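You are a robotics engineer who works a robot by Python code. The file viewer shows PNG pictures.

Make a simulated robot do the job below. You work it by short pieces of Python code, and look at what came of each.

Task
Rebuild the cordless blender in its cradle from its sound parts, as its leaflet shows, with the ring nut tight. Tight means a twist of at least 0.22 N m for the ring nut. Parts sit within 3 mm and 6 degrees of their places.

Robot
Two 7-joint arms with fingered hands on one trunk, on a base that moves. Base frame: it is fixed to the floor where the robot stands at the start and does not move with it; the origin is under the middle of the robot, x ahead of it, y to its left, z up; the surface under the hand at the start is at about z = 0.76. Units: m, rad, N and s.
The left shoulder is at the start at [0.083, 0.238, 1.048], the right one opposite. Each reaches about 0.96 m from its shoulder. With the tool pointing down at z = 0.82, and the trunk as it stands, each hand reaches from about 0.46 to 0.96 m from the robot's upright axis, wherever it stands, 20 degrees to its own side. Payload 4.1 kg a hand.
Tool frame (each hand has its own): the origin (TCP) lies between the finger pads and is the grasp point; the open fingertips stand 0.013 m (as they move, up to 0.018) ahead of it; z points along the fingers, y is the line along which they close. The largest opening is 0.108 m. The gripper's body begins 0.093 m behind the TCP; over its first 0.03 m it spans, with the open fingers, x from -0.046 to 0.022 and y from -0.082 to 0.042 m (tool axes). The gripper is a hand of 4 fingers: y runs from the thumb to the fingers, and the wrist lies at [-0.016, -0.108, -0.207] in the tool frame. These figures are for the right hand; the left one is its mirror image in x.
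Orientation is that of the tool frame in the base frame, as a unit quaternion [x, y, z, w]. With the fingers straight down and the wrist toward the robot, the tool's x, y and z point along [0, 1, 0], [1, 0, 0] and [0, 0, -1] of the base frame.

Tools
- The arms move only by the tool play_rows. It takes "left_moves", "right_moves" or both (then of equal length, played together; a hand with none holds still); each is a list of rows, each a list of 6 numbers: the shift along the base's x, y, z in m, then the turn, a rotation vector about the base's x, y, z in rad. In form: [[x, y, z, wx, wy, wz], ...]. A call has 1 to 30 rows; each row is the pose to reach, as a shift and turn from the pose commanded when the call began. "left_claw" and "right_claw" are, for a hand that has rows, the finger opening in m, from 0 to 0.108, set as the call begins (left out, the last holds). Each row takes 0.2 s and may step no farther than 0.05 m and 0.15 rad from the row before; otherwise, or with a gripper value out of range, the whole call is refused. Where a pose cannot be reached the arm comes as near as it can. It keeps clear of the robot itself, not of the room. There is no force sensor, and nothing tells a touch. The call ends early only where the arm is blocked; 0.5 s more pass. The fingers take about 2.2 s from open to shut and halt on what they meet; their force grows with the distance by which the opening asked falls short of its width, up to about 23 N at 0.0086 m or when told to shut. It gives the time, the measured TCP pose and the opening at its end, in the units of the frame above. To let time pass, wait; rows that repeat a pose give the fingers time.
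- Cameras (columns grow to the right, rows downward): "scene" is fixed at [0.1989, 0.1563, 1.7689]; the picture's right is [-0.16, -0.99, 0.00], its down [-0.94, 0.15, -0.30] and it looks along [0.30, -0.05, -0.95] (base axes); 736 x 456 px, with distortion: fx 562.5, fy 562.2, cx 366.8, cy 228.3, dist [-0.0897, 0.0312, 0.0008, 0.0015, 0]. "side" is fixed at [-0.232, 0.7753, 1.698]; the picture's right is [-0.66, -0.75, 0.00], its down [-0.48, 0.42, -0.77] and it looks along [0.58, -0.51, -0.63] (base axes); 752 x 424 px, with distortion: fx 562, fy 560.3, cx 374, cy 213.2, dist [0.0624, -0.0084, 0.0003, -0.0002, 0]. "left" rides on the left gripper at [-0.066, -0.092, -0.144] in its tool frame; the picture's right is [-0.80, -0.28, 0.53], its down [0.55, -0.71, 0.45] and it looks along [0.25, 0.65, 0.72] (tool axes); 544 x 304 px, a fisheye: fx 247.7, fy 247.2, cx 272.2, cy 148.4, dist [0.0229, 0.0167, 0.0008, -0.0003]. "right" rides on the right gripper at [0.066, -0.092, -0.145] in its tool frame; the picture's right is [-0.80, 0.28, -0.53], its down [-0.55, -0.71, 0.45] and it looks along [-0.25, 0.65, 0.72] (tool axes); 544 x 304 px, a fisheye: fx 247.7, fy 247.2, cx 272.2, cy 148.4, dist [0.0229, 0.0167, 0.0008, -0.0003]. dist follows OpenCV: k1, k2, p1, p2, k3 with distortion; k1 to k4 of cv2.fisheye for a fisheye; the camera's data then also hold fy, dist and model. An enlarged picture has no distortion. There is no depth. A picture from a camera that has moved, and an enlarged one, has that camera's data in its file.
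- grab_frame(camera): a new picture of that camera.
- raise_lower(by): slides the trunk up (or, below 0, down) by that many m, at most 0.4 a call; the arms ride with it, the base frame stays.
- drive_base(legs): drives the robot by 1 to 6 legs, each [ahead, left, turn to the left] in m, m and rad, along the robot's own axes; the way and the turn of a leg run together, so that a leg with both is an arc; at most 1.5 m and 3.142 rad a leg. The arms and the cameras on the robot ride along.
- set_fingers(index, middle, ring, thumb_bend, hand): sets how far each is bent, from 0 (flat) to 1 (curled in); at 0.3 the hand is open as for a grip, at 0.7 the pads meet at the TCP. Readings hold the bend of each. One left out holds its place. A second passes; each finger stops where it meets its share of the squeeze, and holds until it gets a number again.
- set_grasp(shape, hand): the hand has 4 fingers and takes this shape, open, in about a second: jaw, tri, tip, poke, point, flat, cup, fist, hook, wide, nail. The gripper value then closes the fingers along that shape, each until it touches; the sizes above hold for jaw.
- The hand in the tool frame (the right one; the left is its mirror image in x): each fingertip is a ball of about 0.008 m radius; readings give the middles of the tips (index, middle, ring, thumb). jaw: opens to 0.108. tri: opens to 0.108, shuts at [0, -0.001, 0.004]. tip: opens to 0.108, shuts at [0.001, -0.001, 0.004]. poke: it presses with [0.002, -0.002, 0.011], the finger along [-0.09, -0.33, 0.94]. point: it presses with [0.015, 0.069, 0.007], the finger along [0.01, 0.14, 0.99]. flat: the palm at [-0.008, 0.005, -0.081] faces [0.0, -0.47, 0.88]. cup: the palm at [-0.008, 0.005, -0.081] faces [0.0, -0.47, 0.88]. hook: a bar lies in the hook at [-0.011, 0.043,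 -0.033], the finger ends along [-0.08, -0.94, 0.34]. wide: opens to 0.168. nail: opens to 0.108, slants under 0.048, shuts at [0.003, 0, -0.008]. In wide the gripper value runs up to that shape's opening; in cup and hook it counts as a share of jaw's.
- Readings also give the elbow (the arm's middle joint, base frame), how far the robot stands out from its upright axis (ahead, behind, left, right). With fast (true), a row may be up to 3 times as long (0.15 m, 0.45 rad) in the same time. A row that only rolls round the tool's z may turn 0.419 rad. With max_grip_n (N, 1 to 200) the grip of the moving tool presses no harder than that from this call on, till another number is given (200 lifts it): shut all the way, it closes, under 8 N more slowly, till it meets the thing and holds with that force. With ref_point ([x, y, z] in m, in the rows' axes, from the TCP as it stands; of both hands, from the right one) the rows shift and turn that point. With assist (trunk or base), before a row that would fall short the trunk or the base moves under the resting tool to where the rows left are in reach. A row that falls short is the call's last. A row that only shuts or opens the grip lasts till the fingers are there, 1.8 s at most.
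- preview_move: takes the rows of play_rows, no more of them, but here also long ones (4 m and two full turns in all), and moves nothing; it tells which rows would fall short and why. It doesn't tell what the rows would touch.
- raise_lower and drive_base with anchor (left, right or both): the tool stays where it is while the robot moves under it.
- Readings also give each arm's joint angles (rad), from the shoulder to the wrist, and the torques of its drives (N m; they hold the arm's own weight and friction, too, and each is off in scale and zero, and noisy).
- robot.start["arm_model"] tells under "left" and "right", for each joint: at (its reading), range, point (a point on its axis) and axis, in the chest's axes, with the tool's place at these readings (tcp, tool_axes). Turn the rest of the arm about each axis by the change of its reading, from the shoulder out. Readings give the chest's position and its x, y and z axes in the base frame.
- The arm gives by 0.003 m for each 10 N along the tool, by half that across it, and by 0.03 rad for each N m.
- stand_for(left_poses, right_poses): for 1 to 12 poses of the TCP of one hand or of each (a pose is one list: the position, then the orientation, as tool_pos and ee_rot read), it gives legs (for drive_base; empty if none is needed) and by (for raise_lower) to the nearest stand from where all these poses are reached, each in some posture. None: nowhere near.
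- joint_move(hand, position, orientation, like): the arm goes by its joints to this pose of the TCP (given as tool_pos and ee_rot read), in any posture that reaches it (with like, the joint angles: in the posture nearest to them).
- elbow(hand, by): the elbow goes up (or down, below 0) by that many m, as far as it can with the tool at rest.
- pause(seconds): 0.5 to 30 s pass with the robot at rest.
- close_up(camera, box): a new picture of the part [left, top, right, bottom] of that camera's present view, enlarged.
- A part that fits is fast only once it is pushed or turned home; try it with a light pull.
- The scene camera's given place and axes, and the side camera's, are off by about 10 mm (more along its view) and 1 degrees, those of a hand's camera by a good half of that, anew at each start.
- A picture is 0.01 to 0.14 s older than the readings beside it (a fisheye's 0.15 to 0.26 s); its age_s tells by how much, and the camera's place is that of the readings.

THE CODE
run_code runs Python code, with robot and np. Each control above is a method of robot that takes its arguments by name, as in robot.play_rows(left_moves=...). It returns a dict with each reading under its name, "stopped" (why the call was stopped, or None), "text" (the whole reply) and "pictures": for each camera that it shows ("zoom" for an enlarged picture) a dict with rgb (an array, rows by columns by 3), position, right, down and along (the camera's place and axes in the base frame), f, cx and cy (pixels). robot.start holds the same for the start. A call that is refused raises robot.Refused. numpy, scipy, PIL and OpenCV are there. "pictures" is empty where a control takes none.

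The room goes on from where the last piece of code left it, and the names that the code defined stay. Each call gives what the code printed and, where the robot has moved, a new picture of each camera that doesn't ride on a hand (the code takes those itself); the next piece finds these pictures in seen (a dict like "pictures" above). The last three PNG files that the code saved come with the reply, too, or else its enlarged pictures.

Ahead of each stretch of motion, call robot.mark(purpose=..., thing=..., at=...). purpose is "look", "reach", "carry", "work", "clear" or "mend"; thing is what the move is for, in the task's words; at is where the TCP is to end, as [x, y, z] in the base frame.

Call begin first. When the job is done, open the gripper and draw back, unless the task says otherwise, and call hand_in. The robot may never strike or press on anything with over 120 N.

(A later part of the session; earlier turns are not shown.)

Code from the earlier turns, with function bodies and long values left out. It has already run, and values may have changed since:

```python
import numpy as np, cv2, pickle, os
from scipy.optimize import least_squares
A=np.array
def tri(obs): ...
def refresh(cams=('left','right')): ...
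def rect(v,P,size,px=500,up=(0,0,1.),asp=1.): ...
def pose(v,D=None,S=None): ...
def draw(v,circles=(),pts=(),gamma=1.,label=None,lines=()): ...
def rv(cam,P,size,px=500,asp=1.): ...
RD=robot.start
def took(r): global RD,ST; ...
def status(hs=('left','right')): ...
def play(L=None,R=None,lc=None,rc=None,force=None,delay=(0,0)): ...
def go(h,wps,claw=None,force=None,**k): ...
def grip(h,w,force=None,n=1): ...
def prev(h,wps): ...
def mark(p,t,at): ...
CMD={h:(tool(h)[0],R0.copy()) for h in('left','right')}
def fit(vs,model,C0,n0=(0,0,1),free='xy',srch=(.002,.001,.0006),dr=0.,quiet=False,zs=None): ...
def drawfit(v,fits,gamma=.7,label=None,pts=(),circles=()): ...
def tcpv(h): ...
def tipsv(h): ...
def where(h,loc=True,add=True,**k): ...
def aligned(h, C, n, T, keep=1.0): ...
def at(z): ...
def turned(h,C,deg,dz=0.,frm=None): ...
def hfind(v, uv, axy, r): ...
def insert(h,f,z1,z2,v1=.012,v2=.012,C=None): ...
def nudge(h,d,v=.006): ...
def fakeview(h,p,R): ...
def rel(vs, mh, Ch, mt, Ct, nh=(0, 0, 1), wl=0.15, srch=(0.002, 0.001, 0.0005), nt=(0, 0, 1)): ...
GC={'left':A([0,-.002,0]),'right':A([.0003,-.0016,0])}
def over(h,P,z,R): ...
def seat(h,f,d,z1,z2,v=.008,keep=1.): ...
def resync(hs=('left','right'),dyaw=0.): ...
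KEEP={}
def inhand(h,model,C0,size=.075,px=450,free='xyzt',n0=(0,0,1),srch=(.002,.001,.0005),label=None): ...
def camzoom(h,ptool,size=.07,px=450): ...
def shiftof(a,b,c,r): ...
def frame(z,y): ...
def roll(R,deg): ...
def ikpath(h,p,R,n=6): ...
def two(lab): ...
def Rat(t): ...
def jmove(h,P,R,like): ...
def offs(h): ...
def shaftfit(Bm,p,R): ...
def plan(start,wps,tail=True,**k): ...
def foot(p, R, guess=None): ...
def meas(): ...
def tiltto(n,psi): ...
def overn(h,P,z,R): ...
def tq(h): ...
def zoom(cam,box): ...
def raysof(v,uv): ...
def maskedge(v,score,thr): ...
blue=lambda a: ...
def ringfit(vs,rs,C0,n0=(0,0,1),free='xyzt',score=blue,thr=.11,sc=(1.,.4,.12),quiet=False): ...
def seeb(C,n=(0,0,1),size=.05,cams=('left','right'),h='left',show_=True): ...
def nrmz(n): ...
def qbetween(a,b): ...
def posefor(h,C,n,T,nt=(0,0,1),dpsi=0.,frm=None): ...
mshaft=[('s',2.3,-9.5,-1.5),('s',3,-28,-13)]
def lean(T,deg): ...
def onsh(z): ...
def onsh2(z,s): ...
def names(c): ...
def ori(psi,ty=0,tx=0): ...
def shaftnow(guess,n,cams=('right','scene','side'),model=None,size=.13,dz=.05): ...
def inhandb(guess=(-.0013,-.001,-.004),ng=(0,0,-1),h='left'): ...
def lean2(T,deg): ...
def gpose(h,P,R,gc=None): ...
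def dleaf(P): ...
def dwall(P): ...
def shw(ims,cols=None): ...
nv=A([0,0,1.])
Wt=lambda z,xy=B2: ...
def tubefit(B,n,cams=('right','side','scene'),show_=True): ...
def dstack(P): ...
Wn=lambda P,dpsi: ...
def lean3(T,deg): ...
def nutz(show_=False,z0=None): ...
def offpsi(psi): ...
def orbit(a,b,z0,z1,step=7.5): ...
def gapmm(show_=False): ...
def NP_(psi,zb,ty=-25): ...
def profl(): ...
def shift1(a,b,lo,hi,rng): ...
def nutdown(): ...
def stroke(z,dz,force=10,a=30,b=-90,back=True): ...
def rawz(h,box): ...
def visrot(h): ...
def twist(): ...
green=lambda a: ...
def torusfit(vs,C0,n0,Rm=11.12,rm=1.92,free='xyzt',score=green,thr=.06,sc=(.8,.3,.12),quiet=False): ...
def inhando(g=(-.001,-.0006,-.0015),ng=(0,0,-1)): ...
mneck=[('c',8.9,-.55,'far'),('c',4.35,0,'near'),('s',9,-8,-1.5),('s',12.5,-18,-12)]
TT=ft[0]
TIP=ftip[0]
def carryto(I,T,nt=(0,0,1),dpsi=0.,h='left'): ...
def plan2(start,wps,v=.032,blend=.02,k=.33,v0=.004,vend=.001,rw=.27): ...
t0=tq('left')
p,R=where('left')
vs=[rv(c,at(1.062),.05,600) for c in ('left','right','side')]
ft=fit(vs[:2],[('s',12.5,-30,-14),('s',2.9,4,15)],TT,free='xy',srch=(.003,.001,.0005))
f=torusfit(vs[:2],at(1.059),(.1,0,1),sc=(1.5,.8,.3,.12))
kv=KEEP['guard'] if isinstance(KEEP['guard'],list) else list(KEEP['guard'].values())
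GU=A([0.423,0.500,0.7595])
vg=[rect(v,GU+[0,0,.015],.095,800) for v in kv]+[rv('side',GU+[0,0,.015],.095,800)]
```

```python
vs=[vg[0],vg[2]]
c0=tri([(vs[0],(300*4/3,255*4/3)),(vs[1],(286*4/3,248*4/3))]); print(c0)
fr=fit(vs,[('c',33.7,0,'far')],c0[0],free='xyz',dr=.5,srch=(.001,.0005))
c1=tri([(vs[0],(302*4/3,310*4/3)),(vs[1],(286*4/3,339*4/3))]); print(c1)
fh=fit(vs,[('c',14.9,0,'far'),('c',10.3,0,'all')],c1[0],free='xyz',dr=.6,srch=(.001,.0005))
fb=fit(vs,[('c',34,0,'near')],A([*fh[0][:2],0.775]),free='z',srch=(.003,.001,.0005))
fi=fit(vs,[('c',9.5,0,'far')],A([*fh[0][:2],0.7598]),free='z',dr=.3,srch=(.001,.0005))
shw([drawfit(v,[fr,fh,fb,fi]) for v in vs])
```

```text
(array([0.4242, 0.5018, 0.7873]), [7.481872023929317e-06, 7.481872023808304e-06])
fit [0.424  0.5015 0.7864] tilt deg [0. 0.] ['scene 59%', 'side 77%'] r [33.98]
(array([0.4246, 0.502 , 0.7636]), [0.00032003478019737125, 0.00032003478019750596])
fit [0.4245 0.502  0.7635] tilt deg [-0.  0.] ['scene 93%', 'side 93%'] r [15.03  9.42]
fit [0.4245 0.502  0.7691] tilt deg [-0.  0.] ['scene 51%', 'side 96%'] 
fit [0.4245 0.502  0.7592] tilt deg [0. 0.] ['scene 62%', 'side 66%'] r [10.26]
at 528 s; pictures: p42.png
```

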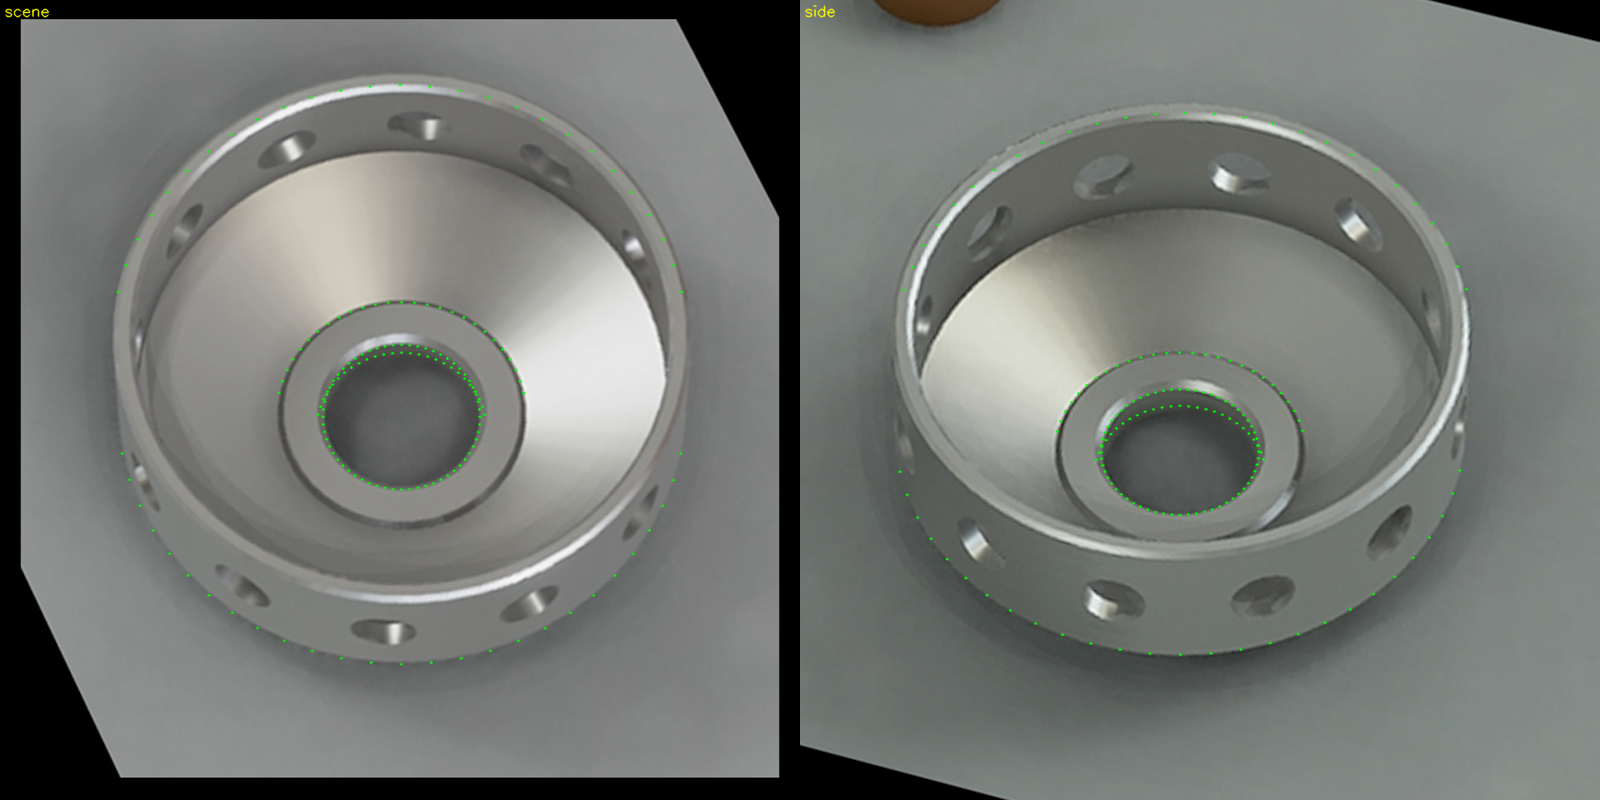

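```python
GU=A([0.4244,0.5018,0.7594])
pc,Rc=CMD['left']; dx=nrmz(Rc[:,0]*[1,1,0])
w_a=[(pc+dx*.025+[0,0,.012],Rc),(pc+dx*.03+[-.025,.075,.01],ori(-48,0,-2))]
Rg=ori(-50,0,-1); GC['left']=A([0.0010,-0.0022,0.0035])
WG=gpose('left',GU+[0,0,.019],Rg)
w_b=[(A([0.47,0.33,0.96]),Rg),(WG[0]+[0,0,.09],Rg),(WG[0]+[0,0,.03],Rg),WG]
print(ikpath('left',WG[0],Rg,n=12)); prev('left',w_a+w_b)
```

```text
(array([-0.2323,  1.1586,  0.0057,  1.9062,  1.5813, -0.9846, -0.7964]), (np.float64(4.9596876675219667e-05), np.float64(0.12765845311437518)))
every row is in reach
left fingertips at the last pose, as now bent (base frame): [[0.441, 0.479, 0.791], [0.429, 0.51, 0.833], [0.44, 0.524, 0.842], [0.408, 0.521, 0.791]]
at 528 s; pictures: scene, side
```

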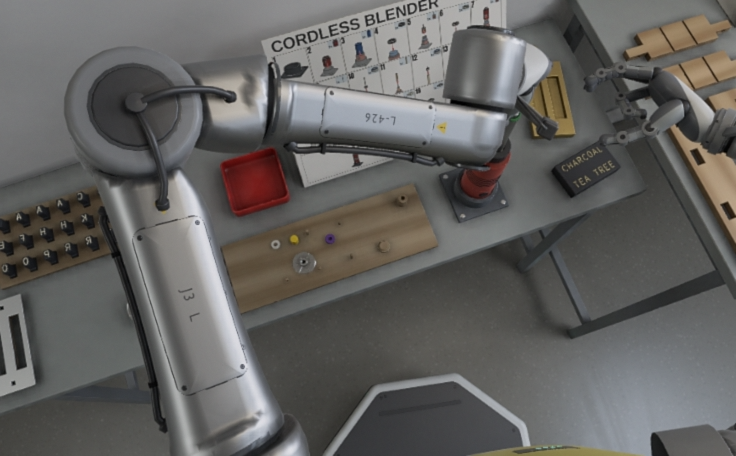

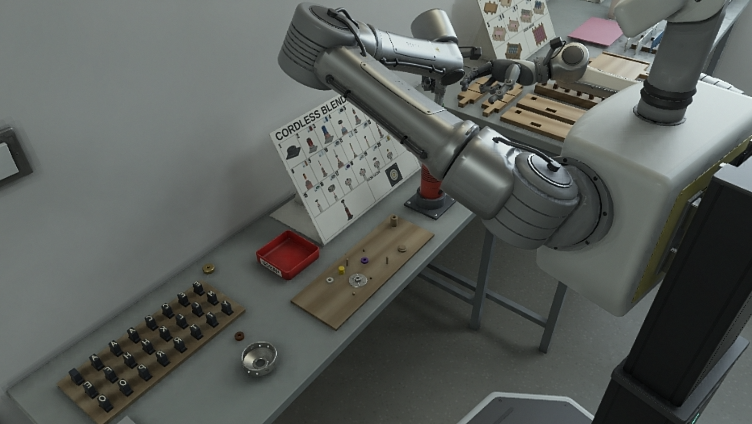

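```python
import inspect
print(w_a); print(w_b); print(WG, GC)
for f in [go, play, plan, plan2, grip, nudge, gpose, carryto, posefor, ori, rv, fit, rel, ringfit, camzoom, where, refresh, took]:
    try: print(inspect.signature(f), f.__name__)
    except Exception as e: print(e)
print(CMD['left'][0], CMD['right'][0])
print(mneck, mshaft, TT, TIP)
```

```text
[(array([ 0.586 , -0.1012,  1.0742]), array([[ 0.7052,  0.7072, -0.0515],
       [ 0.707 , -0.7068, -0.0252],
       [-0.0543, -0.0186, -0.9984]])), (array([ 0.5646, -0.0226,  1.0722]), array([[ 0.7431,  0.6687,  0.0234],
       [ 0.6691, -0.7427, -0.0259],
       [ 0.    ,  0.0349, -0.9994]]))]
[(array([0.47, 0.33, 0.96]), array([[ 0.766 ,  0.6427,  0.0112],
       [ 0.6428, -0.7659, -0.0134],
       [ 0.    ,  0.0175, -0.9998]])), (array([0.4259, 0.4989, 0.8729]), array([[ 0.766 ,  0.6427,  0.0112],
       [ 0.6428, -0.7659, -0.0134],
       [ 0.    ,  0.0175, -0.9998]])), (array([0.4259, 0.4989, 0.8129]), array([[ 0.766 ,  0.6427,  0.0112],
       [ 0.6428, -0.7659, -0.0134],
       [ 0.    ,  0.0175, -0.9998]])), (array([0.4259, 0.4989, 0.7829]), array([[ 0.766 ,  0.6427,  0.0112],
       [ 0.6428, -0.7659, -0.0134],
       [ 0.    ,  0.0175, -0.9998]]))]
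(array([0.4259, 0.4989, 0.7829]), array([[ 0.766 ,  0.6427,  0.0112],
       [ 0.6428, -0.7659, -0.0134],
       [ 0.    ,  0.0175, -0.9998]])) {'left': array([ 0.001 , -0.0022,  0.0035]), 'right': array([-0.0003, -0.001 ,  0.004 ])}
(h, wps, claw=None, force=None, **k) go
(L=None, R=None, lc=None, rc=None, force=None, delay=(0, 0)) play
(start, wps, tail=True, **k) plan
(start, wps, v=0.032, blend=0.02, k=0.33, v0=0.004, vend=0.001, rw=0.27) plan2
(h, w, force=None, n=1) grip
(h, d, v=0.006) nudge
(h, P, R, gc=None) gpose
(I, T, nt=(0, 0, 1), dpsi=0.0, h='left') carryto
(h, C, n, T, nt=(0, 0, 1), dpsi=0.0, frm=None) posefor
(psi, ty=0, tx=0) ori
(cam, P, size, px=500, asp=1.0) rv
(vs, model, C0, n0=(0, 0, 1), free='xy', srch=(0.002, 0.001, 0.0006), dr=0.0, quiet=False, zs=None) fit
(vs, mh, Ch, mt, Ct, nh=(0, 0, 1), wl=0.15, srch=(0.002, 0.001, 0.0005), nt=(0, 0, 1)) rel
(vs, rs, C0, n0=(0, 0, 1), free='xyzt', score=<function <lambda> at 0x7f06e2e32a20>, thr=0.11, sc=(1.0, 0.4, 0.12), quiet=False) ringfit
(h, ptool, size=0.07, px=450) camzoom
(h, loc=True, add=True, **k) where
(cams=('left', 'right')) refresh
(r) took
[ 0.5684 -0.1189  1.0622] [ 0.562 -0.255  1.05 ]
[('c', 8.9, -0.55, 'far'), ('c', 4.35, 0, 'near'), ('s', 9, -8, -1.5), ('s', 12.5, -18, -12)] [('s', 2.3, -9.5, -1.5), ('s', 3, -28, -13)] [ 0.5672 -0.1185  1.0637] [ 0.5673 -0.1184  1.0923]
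at 528 s; pictures: none, as the robot has not moved
```

```python
ims=[]
for cam in ['scene','side']:
    v=rv(cam,np.array([0.4244,0.5018,0.775]),0.22,600)
    if v is not None: ims.append(v)
print([type(v) for v in ims]); print(ims[0].keys() if isinstance(ims[0],dict) else None)
shw(ims,2)
```

```text
[<class 'dict'>, <class 'dict'>]
dict_keys(['rgb', 'f', 'fy', 'cx', 'cy', 'pr', 'src', 'model', 'cam', 'st', 'Rrel'])
Traceback (most recent call last):
  File "code215", line 6, in <module>
    shw(ims,2)
    ~~~^^^^^^^
  File "code167", line 3, in shw
    ims=[cv2.resize(i,(600,int(600*i.shape[0]/i.shape[1])),interpolation=cv2.INTER_AREA) if i.shape[1]*cols>1900 else i for i in ims]
                                                                                            ^^^^^^^
AttributeError: 'dict' object has no attribute 'shape'
at 528 s; pictures: 2589_zoom.png, 2590_zoom.png
```

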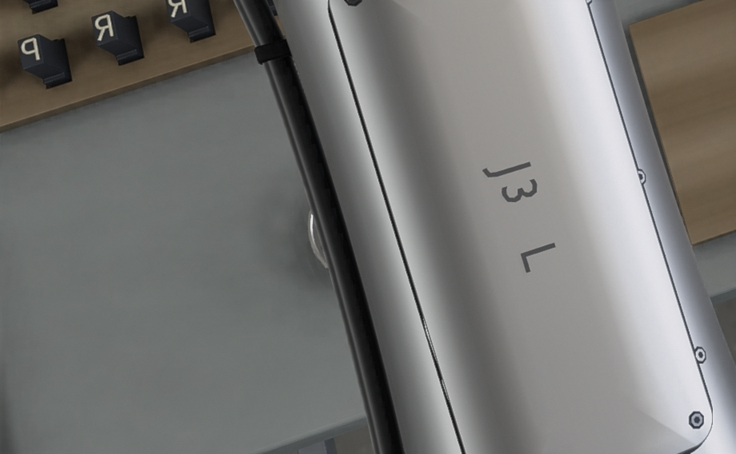

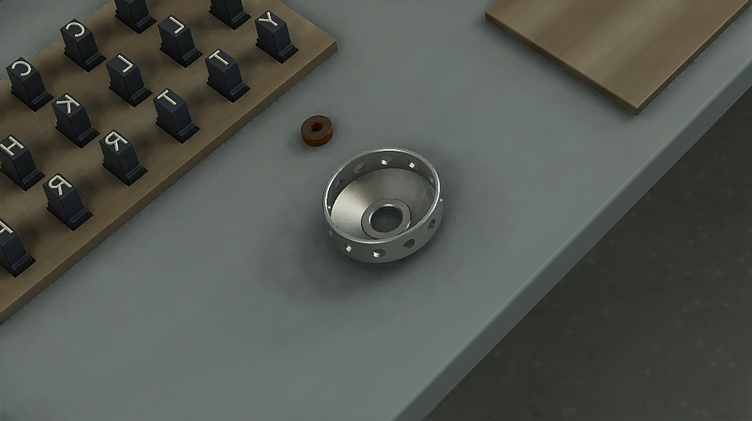

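```python
mark('clear','O-ring',w_a[-1][0])
r=go('left',w_a,v=.03)
took(robot.set_grasp(shape='tri',hand='left'))
mark('reach','guard',w_b[2][0])
r=go('left',w_b[:3],claw=.09,v=.045)
status()
```

```text
left pos [0.4255 0.5003 0.8135] err mm [-0.4  1.4  0.6] rot err deg [-0.34 -0.01 -0.74] w 0.0921 q [ 1.1   1.72 -1.81  1.9   2.6  -0.37 -1.4 ]
right pos [ 0.561  -0.2519  1.0498] err mm [-1.   3.1 -0.2] rot err deg [-0.04  0.65  0.09] w 0.0753 q [ 0.16  1.1  -0.19  1.83 -1.14  0.61 -2.71]
at 536 s; pictures: scene, side
```

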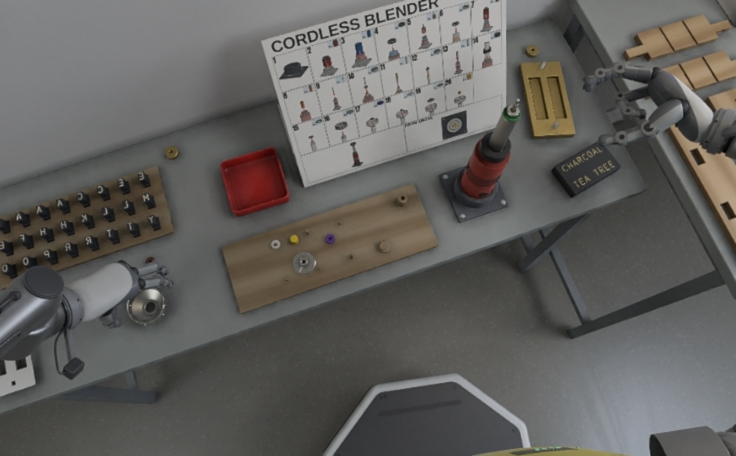

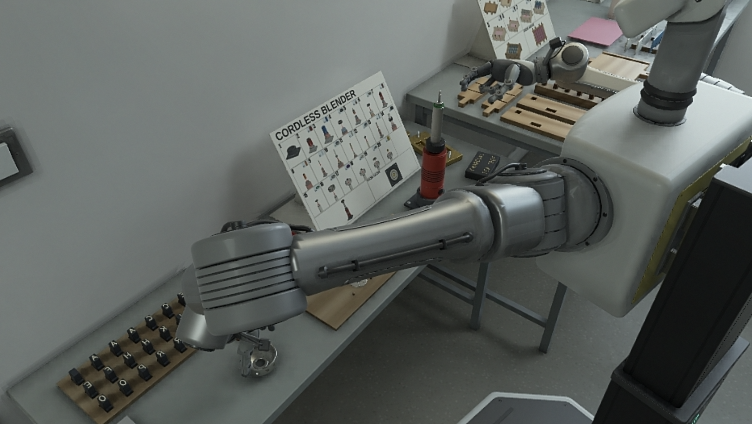

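```python
refresh()
print(where('left'))
vs=[rv(c,A([0.5665,-0.119,1.07]),0.07,600) for c in ['scene','side','right']]
for v in vs:
    f1=fit([v],mneck,A([0.5665,-0.119,1.0637]),free='xy'); f2=fit([v],mshaft,A([0.5665,-0.119,1.0923]),free='xy')
fN=fit(vs,mneck,A([0.5665,-0.119,1.0637]),free='xy'); fT=fit(vs,mshaft,A([0.5665,-0.119,1.0923]),free='xy')
vg=[rv(c,A([0.4244,0.5018,0.778]),0.13,600) for c in ['left','scene','side']]
shw([v['rgb'] for v in vs+vg],3)
z=robot.close_up(camera='scene',box=[275,85,505,175])
import PIL.Image as PI
PI.fromarray(z['pictures']['zoom']['rgb']).resize((1472,576)).save('leaf.png')
```

```text
few landmarks 1
left vis [0.4258 0.5013 0.8127] vis-cmd [-0.1  2.4 -0.3] [-0.35  0.02 -0.59] read-cmd [-0.4  1.4  0.6] [-0.34 -0.01 -0.74] w 0.0921
(array([0.4258, 0.5013, 0.8127]), array([[ 0.7727,  0.6347,  0.0108],
       [ 0.6348, -0.7724, -0.0195],
       [-0.0041,  0.0219, -0.9998]]))
fit [ 0.5678 -0.1193  1.0637] tilt deg [0. 0.] ['scene 83%'] 
fit [ 0.5665 -0.119   1.0923] tilt deg [0. 0.] ['scene 18%'] 
fit [ 0.5676 -0.1194  1.0637] tilt deg [0. 0.] ['side 90%'] 
fit [ 0.5672 -0.1184  1.0923] tilt deg [0. 0.] ['side 1%'] 
fit [ 0.5668 -0.1197  1.0637] tilt deg [ 0. -0.] ['right 74%'] 
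fit [ 0.5668 -0.1186  1.0923] tilt deg [ 0. -0.] ['right 87%'] 
fit [ 0.5672 -0.119   1.0637] tilt deg [ 0. -0.] ['scene 67%', 'side 77%', 'right 62%'] 
fit [ 0.5668 -0.1186  1.0923] tilt deg [-0.  0.] ['scene 90%', 'side 70%', 'right 88%']
at 536 s; pictures: p44.png, leaf.png
```

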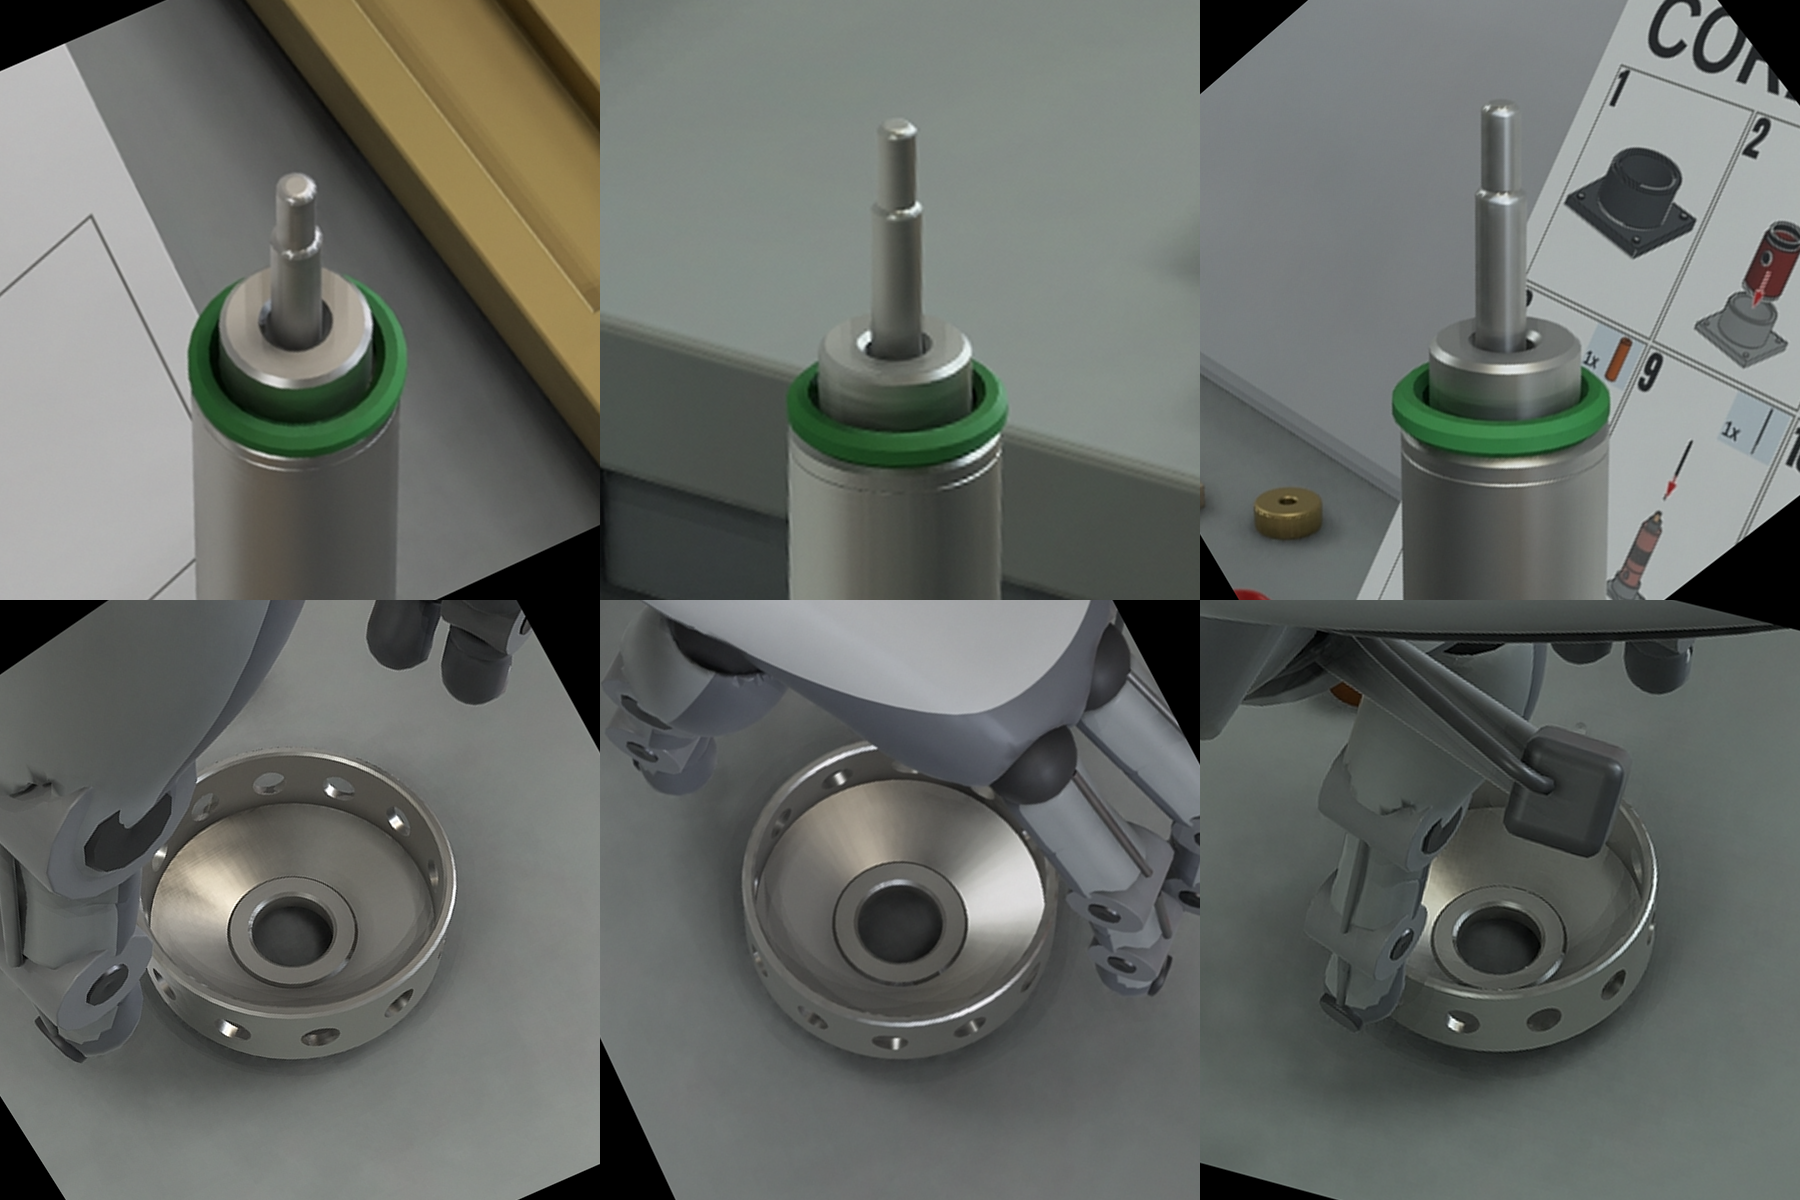

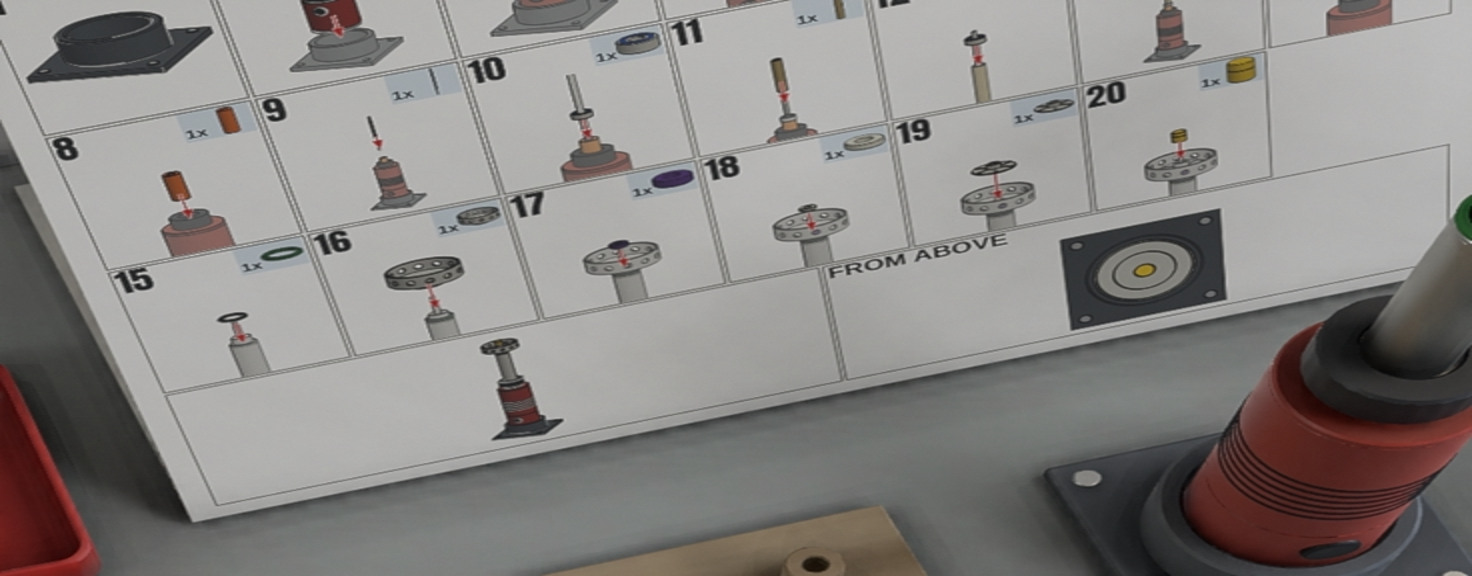

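```python
mgu=[('c',34,28.2,'far'),('c',32,28.4,'near'),('c',15,5,'far'),('c',34,9.5,'near')]
outs=[]
for v in vg:
    f=fit([v],mgu,A(GU),free='xy'); outs.append(drawfit(v) if False else None)
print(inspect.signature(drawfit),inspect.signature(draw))
f=fit(vg,mgu,A(GU),free='xyz')
print(f)
p,R=tcpv('left'); print(R.T@(f[0]+A([0,0,.019])-p))
print(RD['left_fingertips'])
```

```text
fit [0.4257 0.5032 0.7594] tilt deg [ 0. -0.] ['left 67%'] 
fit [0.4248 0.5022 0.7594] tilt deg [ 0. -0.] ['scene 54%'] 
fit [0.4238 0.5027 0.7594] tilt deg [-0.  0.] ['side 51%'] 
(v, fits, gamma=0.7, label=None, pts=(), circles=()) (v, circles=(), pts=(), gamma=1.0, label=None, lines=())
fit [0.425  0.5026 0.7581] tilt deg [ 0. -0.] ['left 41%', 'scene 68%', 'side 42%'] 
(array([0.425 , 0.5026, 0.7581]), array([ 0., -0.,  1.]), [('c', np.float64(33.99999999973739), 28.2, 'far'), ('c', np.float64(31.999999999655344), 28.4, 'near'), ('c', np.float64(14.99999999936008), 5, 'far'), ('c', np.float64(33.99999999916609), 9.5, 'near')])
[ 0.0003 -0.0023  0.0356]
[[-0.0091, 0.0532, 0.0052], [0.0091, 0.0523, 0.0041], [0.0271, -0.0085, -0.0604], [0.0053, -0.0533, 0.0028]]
at 536 s; pictures: none, as the robot has not moved
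```

```python
pc,Rc=CMD['left']
pg=pc+A([0,0,-0.031])
mark('reach','guard',pg)
go('left',[(pg,Rc)],claw=.085,v=.015)
refresh(['left']); print(tcpv('left')[0], RD['left_width'])
grip('left',0.0,force=12)
print(RD['left_width'],RD['left_fingertips'])
mark('carry','guard',[0.567,-0.119,1.125])
nudge('left',[0,0,.016],v=.008)
print(RD['left_width'],RD['left_fingertips'])
refresh(); p,R=tcpv('left'); print(p)
C0=p+R@A([0.001,-0.0022,0.0035])+A([0,0,-.019])
vg=[rv(c,C0+A([0,0,.015]),0.11,600) for c in ['left','scene','side']]
f=fit(vg,mgu,C0,free='xyzt'); 
shw([drawfit(v,[f]) for v in vg],3)
```

```text
[0.4256 0.501  0.7814] 0.0879
0.0635 [[-0.0092, 0.0356, 0.004], [0.0108, 0.0368, 0.0044], [0.0271, -0.0085, -0.0604], [0.0041, -0.0428, 0.003]]
0.0595 [[-0.0091, 0.0348, 0.0044], [0.0091, 0.0364, 0.0038], [0.0268, -0.004, -0.071], [0.0043, -0.0426, 0.0031]]
[0.4264 0.4994 0.7979]
fit [0.4243 0.5021 0.7748] tilt deg [ 0.74 -1.28] ['left 33%', 'scene 57%', 'side 45%']
at 541 s; pictures: scene, side, p45.png
```

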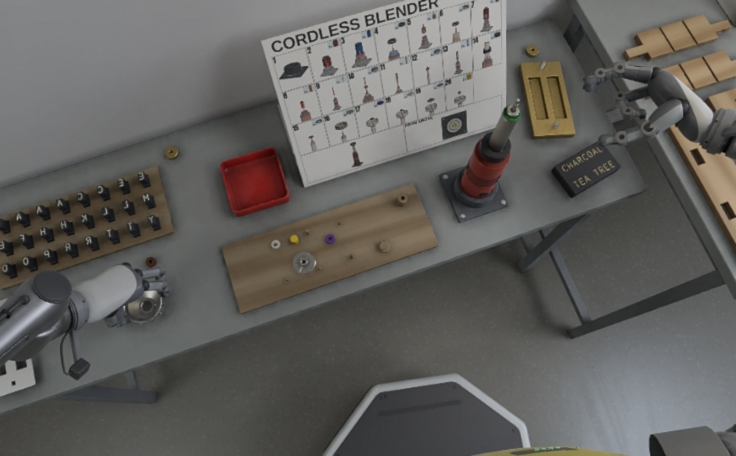

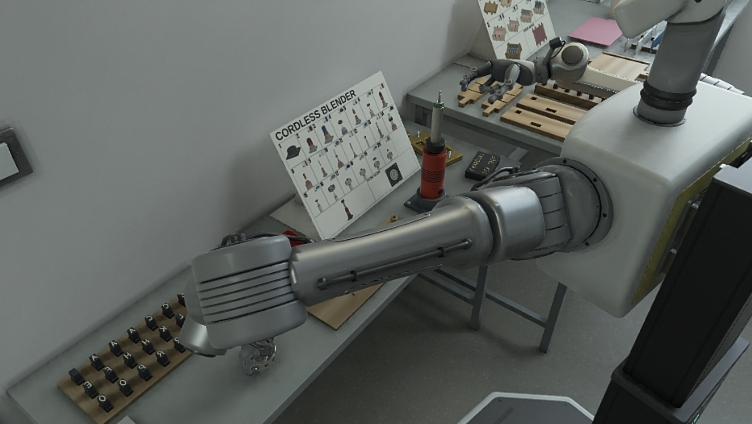

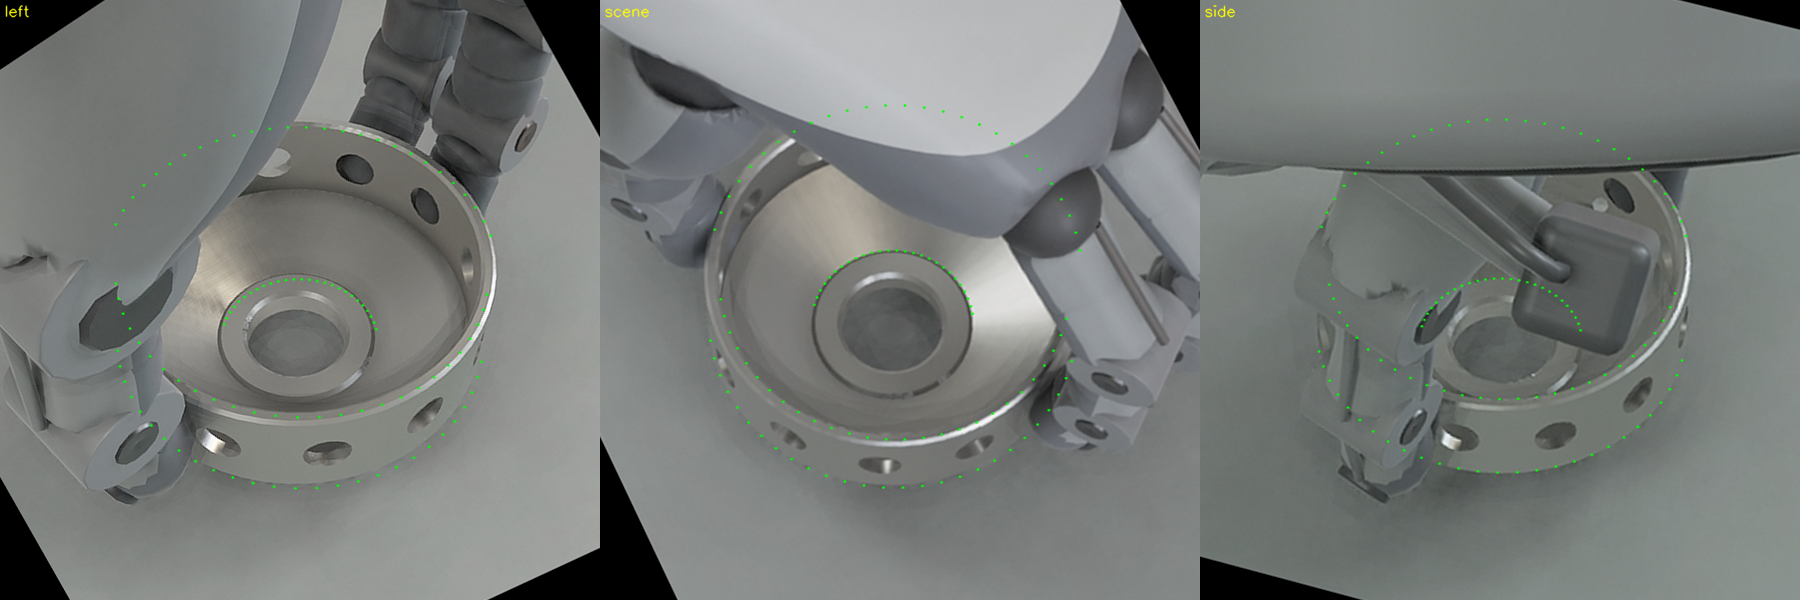

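```python
vL=rv('left',f[0]+A([0,0,.015]),0.085,900)
vS=rv('scene',f[0]+A([0,0,.015]),0.085,900)
shw([draw(vL,gamma=.8),draw(vS,gamma=.8)],2)
print(pose(vL)[0],pose(vS)[0])
```

```text
[0.3165 0.5311 0.9375] [0.1979 0.1472 1.7595]
at 541 s; pictures: p46.png
```

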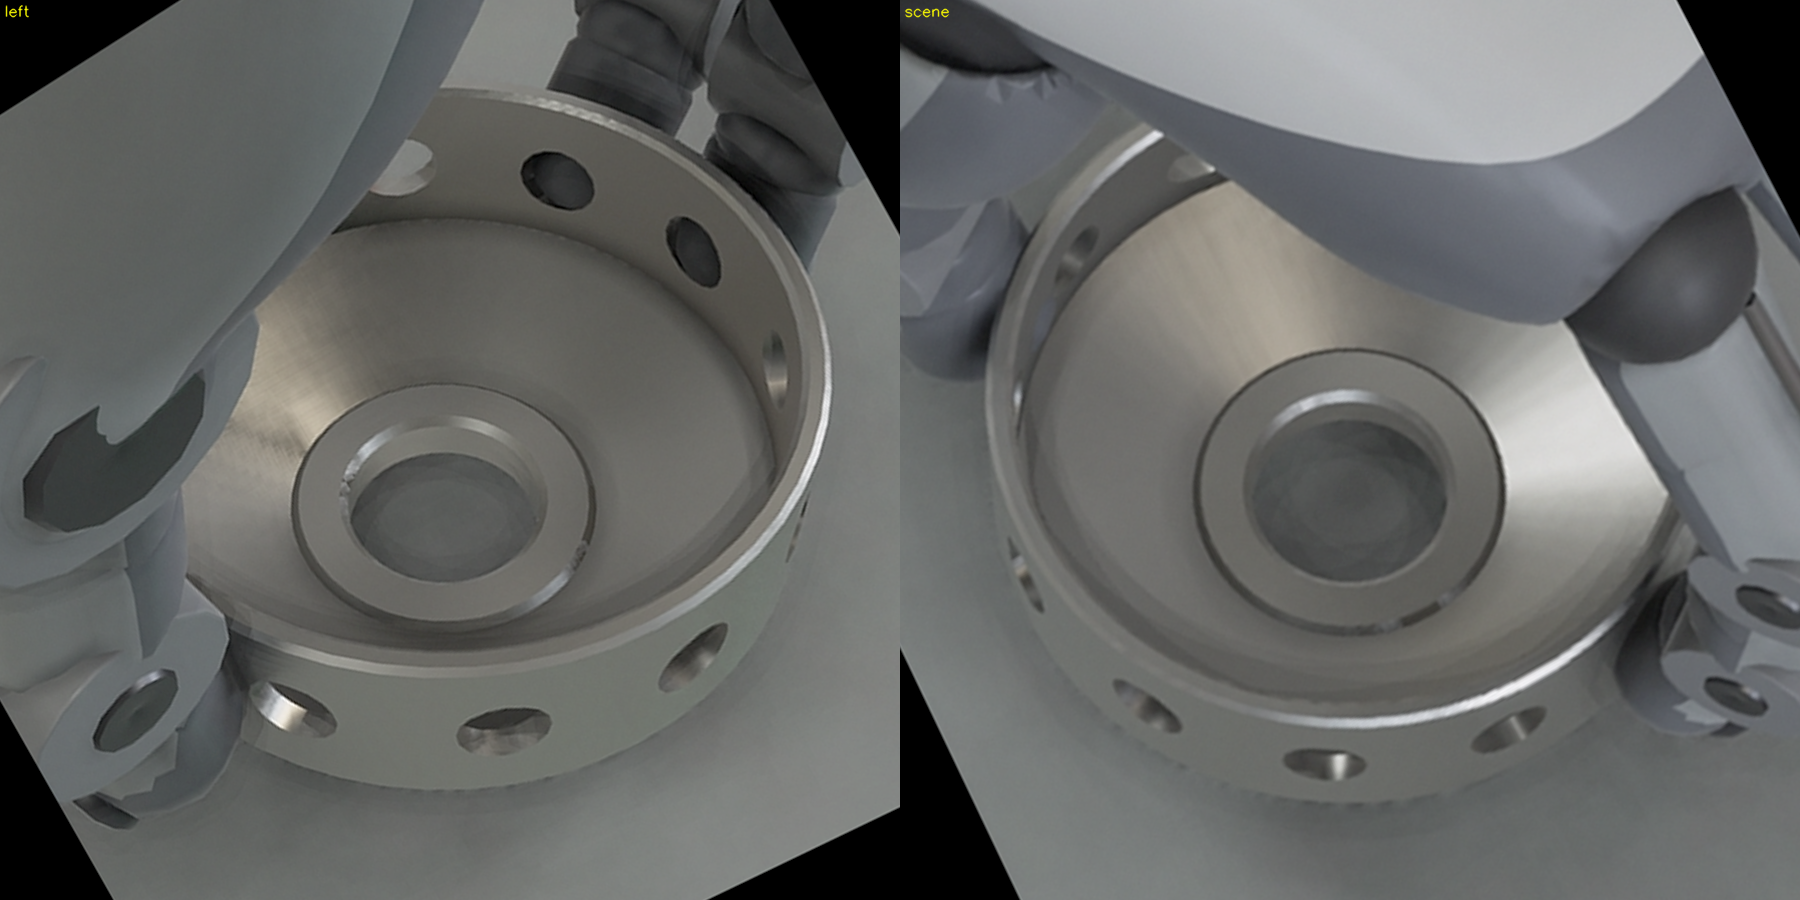

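```python
ptsL={'hub':[(299,503),(445,385),(589,510),(440,621),(342,421),(548,424),(561,578),(338,588)],
 'bore':[(338,497),(445,416),(548,500),(445,583)],
 'junc':[(335,235),(430,218),(530,228),(620,258),(720,335),(770,430)],
 'rim':[(445,88),(550,92),(680,140),(760,205),(815,300),(831,385)],
 'bot':[(245,742),(350,778),(450,789),(560,778),(680,722),(770,625)]}
ptsS={'hub':[(301,492),(448,352),(600,490),(450,627)],
 'bore':[(342,490),(450,389),(558,490)],
 'junc':[(130,420),(170,305),(250,222),(315,184)],
 'rim':[(86,400),(110,280),(170,180),(240,120)],
 'bot':[(200,735),(320,785),(440,802),(560,790)]}
g0={'hub':(14.5,5),'bore':(10.1,5),'junc':(32,13),'rim':(34,28),'bot':(34,9.5)}
keys=list(g0)
def resg(x,views):
    C=f[0]+x[:3]*1e-3; n=nrmz([x[3]*.0175,x[4]*.0175,1]); o=[]
    for v,pts in views:
        for k in pts:
            i=keys.index(k); r_=g0[k][0]+x[5+2*i]; h_=g0[k][1]+x[6+2*i]
            pp,d=raysof(v,A(pts[k],float)); Ck=C+n*h_*1e-3
            X=pp+d*(((Ck-pp)@n)/(d@n))[:,None]; o+=list(np.linalg.norm(X-Ck,axis=1)*1e3-r_)
    pri=list(x[5:]*.08); pri[1]=x[6]*2; pri[3]=(x[8]-x[6])*2
    return A(o+pri)
for views in ([(vL,ptsL)],[(vS,ptsS)],[(vL,ptsL),(vS,ptsS)]):
    s=least_squares(resg,np.zeros(15),args=(views,)); print(np.round(f[0]+s.x[:3]*1e-3,4),np.round(s.x[3:5],2),{k:np.round(A(g0[k])+s.x[5+2*i:7+2*i],2).tolist() for i,k in enumerate(keys)},np.round(np.std(s.fun),3))
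    if len(views)==1 and views[0][0] is vL: sL=s
print(tcpv('left'))
```

```text
[0.419  0.504  0.7846] [ 1.21 -0.14] {'hub': [13.58, 5.0], 'bore': [9.71, 5.06], 'junc': [29.74, 11.69], 'rim': [32.31, 27.04], 'bot': [32.72, 9.46]} 0.188
[0.4134 0.4844 0.8238] [-0.88  2.73] {'hub': [13.65, 4.99], 'bore': [9.83, 5.0], 'junc': [28.65, 14.68], 'rim': [31.37, 28.27], 'bot': [35.38, 14.44]} 0.165
[0.4247 0.5023 0.7762] [-0.18 -0.35] {'hub': [14.23, 5.0], 'bore': [10.15, 5.07], 'junc': [30.79, 12.48], 'rim': [33.8, 28.47], 'bot': [35.44, 12.35]} 0.379
(array([0.4264, 0.4994, 0.7979]), array([[ 0.773 ,  0.6344,  0.0116],
       [ 0.6345, -0.7727, -0.0182],
       [-0.0026,  0.0214, -0.9998]]))
at 541 s; pictures: none, as the robot has not moved
```

```python
p,R=tcpv('left')
Cg=A([0.4247,0.5023,0.7760]); ng=nrmz([0.003,-0.010,1])
IG=(R.T@(Cg-p),R.T@ng); print(IG)
NK=A([0.5671,-0.1189,1.0637])
pT,RT=carryto(IG,NK+A([0,0,.009]),dpsi=4); print(pT,RT, offs('left'))
pc,Rc=CMD['left']
wps=[(pc+A([0.003,-0.01,0.07]),Rc),(A([0.50,0.22,1.08]),RT),(pT+A([-0.004,0.03,0.05]),RT),(pT+A([0,0,0.045]),RT),(pT,RT)]
print(prev('left',wps))
rows=plan2(CMD['left'],wps,v=.04,blend=.03); print(len(rows))
for q,_ in rows[-22:]: print(np.round((q-pT)*1e3,1))
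```

```text
(array([ 0.0007, -0.0038,  0.0219]), array([-0.0066,  0.031 , -0.9995]))
[ 0.5698 -0.122   1.0957] [[ 0.7194  0.6944  0.0168]
 [ 0.6946 -0.7189 -0.0269]
 [-0.0066  0.031  -0.9995]] [-0.0009  0.0006 -0.001 ]
every row is in reach
left fingertips at the last pose, as now bent (base frame): [[0.586, -0.153, 1.092], [0.6, -0.142, 1.092], [0.584, -0.098, 1.165], [0.543, -0.088, 1.09]]
{'stopped': None, 'text': 'every row is in reach\nleft fingertips at the last pose, as now bent (base frame): [[0.586, -0.153, 1.092], [0.6, -0.142, 1.092], [0.584, -0.098, 1.165], [0.543, -0.088, 1.09]]', 'every row is in reach': '', 'left fingertips at the last pose, as now bent (base frame)': [[0.586, -0.153, 1.092], [0.6, -0.142, 1.092], [0.584, -0.098, 1.165], [0.543, -0.088, 1.09]], 'pictures': {}}
30
[ -99.7  455.1 -104.8]
[-91.6 424.3 -80.6]
[-83.5 393.6 -56.3]
[-75.3 362.8 -32.1]
[-67.1 329.1 -13. ]
[-59.  290.8  -4.9]
[-50.9 252.4   3.2]
[-42.8 214.1  11.2]
[-34.8 175.8  19.3]
[-26.7 137.4  27.4]
[-18.6  99.1  35.5]
[-10.5  60.8  43.5]
[-3.8 26.9 48.7]
[-0.6  4.8 43.2]
[-0.  -0.  28.9]
[-0.  -0.  18.3]
[-0.  -0.  11.3]
[ 0.  -0.   6.6]
[0.  0.  3.4]
[0.  0.  1.3]
[0. 0. 0.]
[0. 0. 0.]
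at 541 s; pictures: scene, side
```

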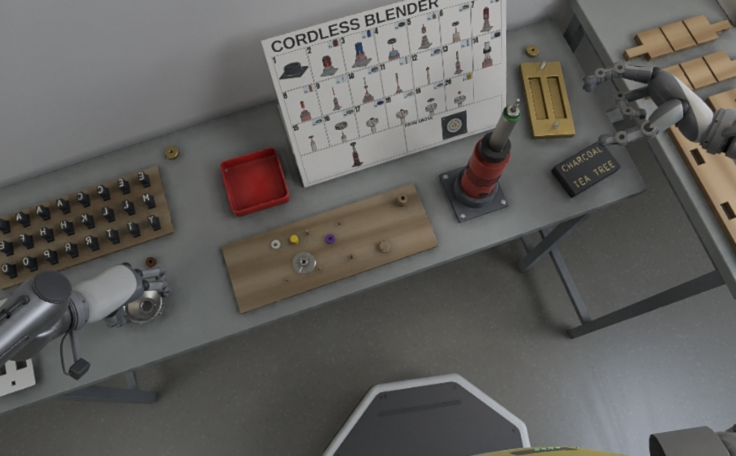

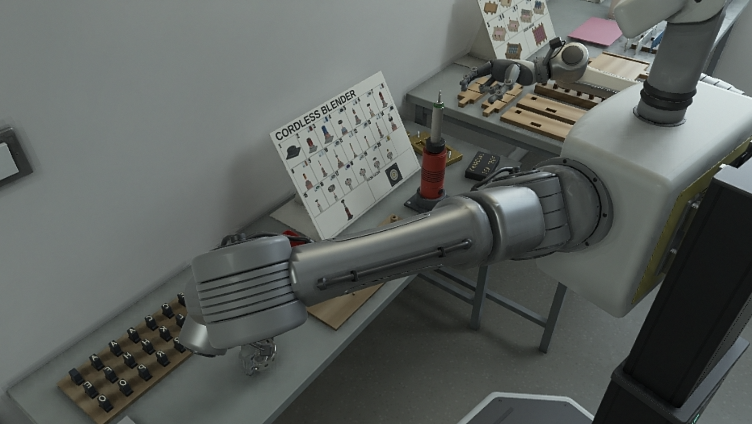

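```python
mark('carry','guard',pT)
wps=[(pc+A([0.003,-0.01,0.07]),Rc),(A([0.50,0.22,1.08]),RT),(pT+A([-0.004,0.03,0.05]),RT),(pT+A([0,0,0.044]),RT),(pT+A([0,0,0.026]),RT)]
play(L=plan2(CMD['left'],wps,v=.04,blend=.03))
refresh(); status()
p,R=tcpv('left'); Cn=p+R@IG[0]; print('pred',Cn,RD['left_width'],RD['left_fingertips'])
vs=[rv(c,Cn+A([0,0,-0.005]),0.10,900) for c in ['left','right']]
shw([draw(v,gamma=.8) for v in vs],2)
```

```text
left pos [ 0.5682 -0.1209  1.1196] err mm [-1.6  1.1 -2.1] rot err deg [-0.3  -0.29 -0.82] w 0.0583 q [ 1.75  0.67 -1.4   2.01  1.2  -1.    1.08]
right pos [ 0.5618 -0.2535  1.0487] err mm [-0.2  1.5 -1.3] rot err deg [-0.02  0.67  0.21] w 0.0753 q [ 0.16  1.1  -0.19  1.83 -1.14  0.61 -2.71]
pred [ 0.5668 -0.1199  1.0971] 0.0583 [[-0.0101, 0.033, 0.0051], [0.0091, 0.0364, 0.0038], [0.0268, -0.004, -0.071], [0.004, -0.0407, 0.002]]
at 548 s; pictures: scene, side, p47.png
```

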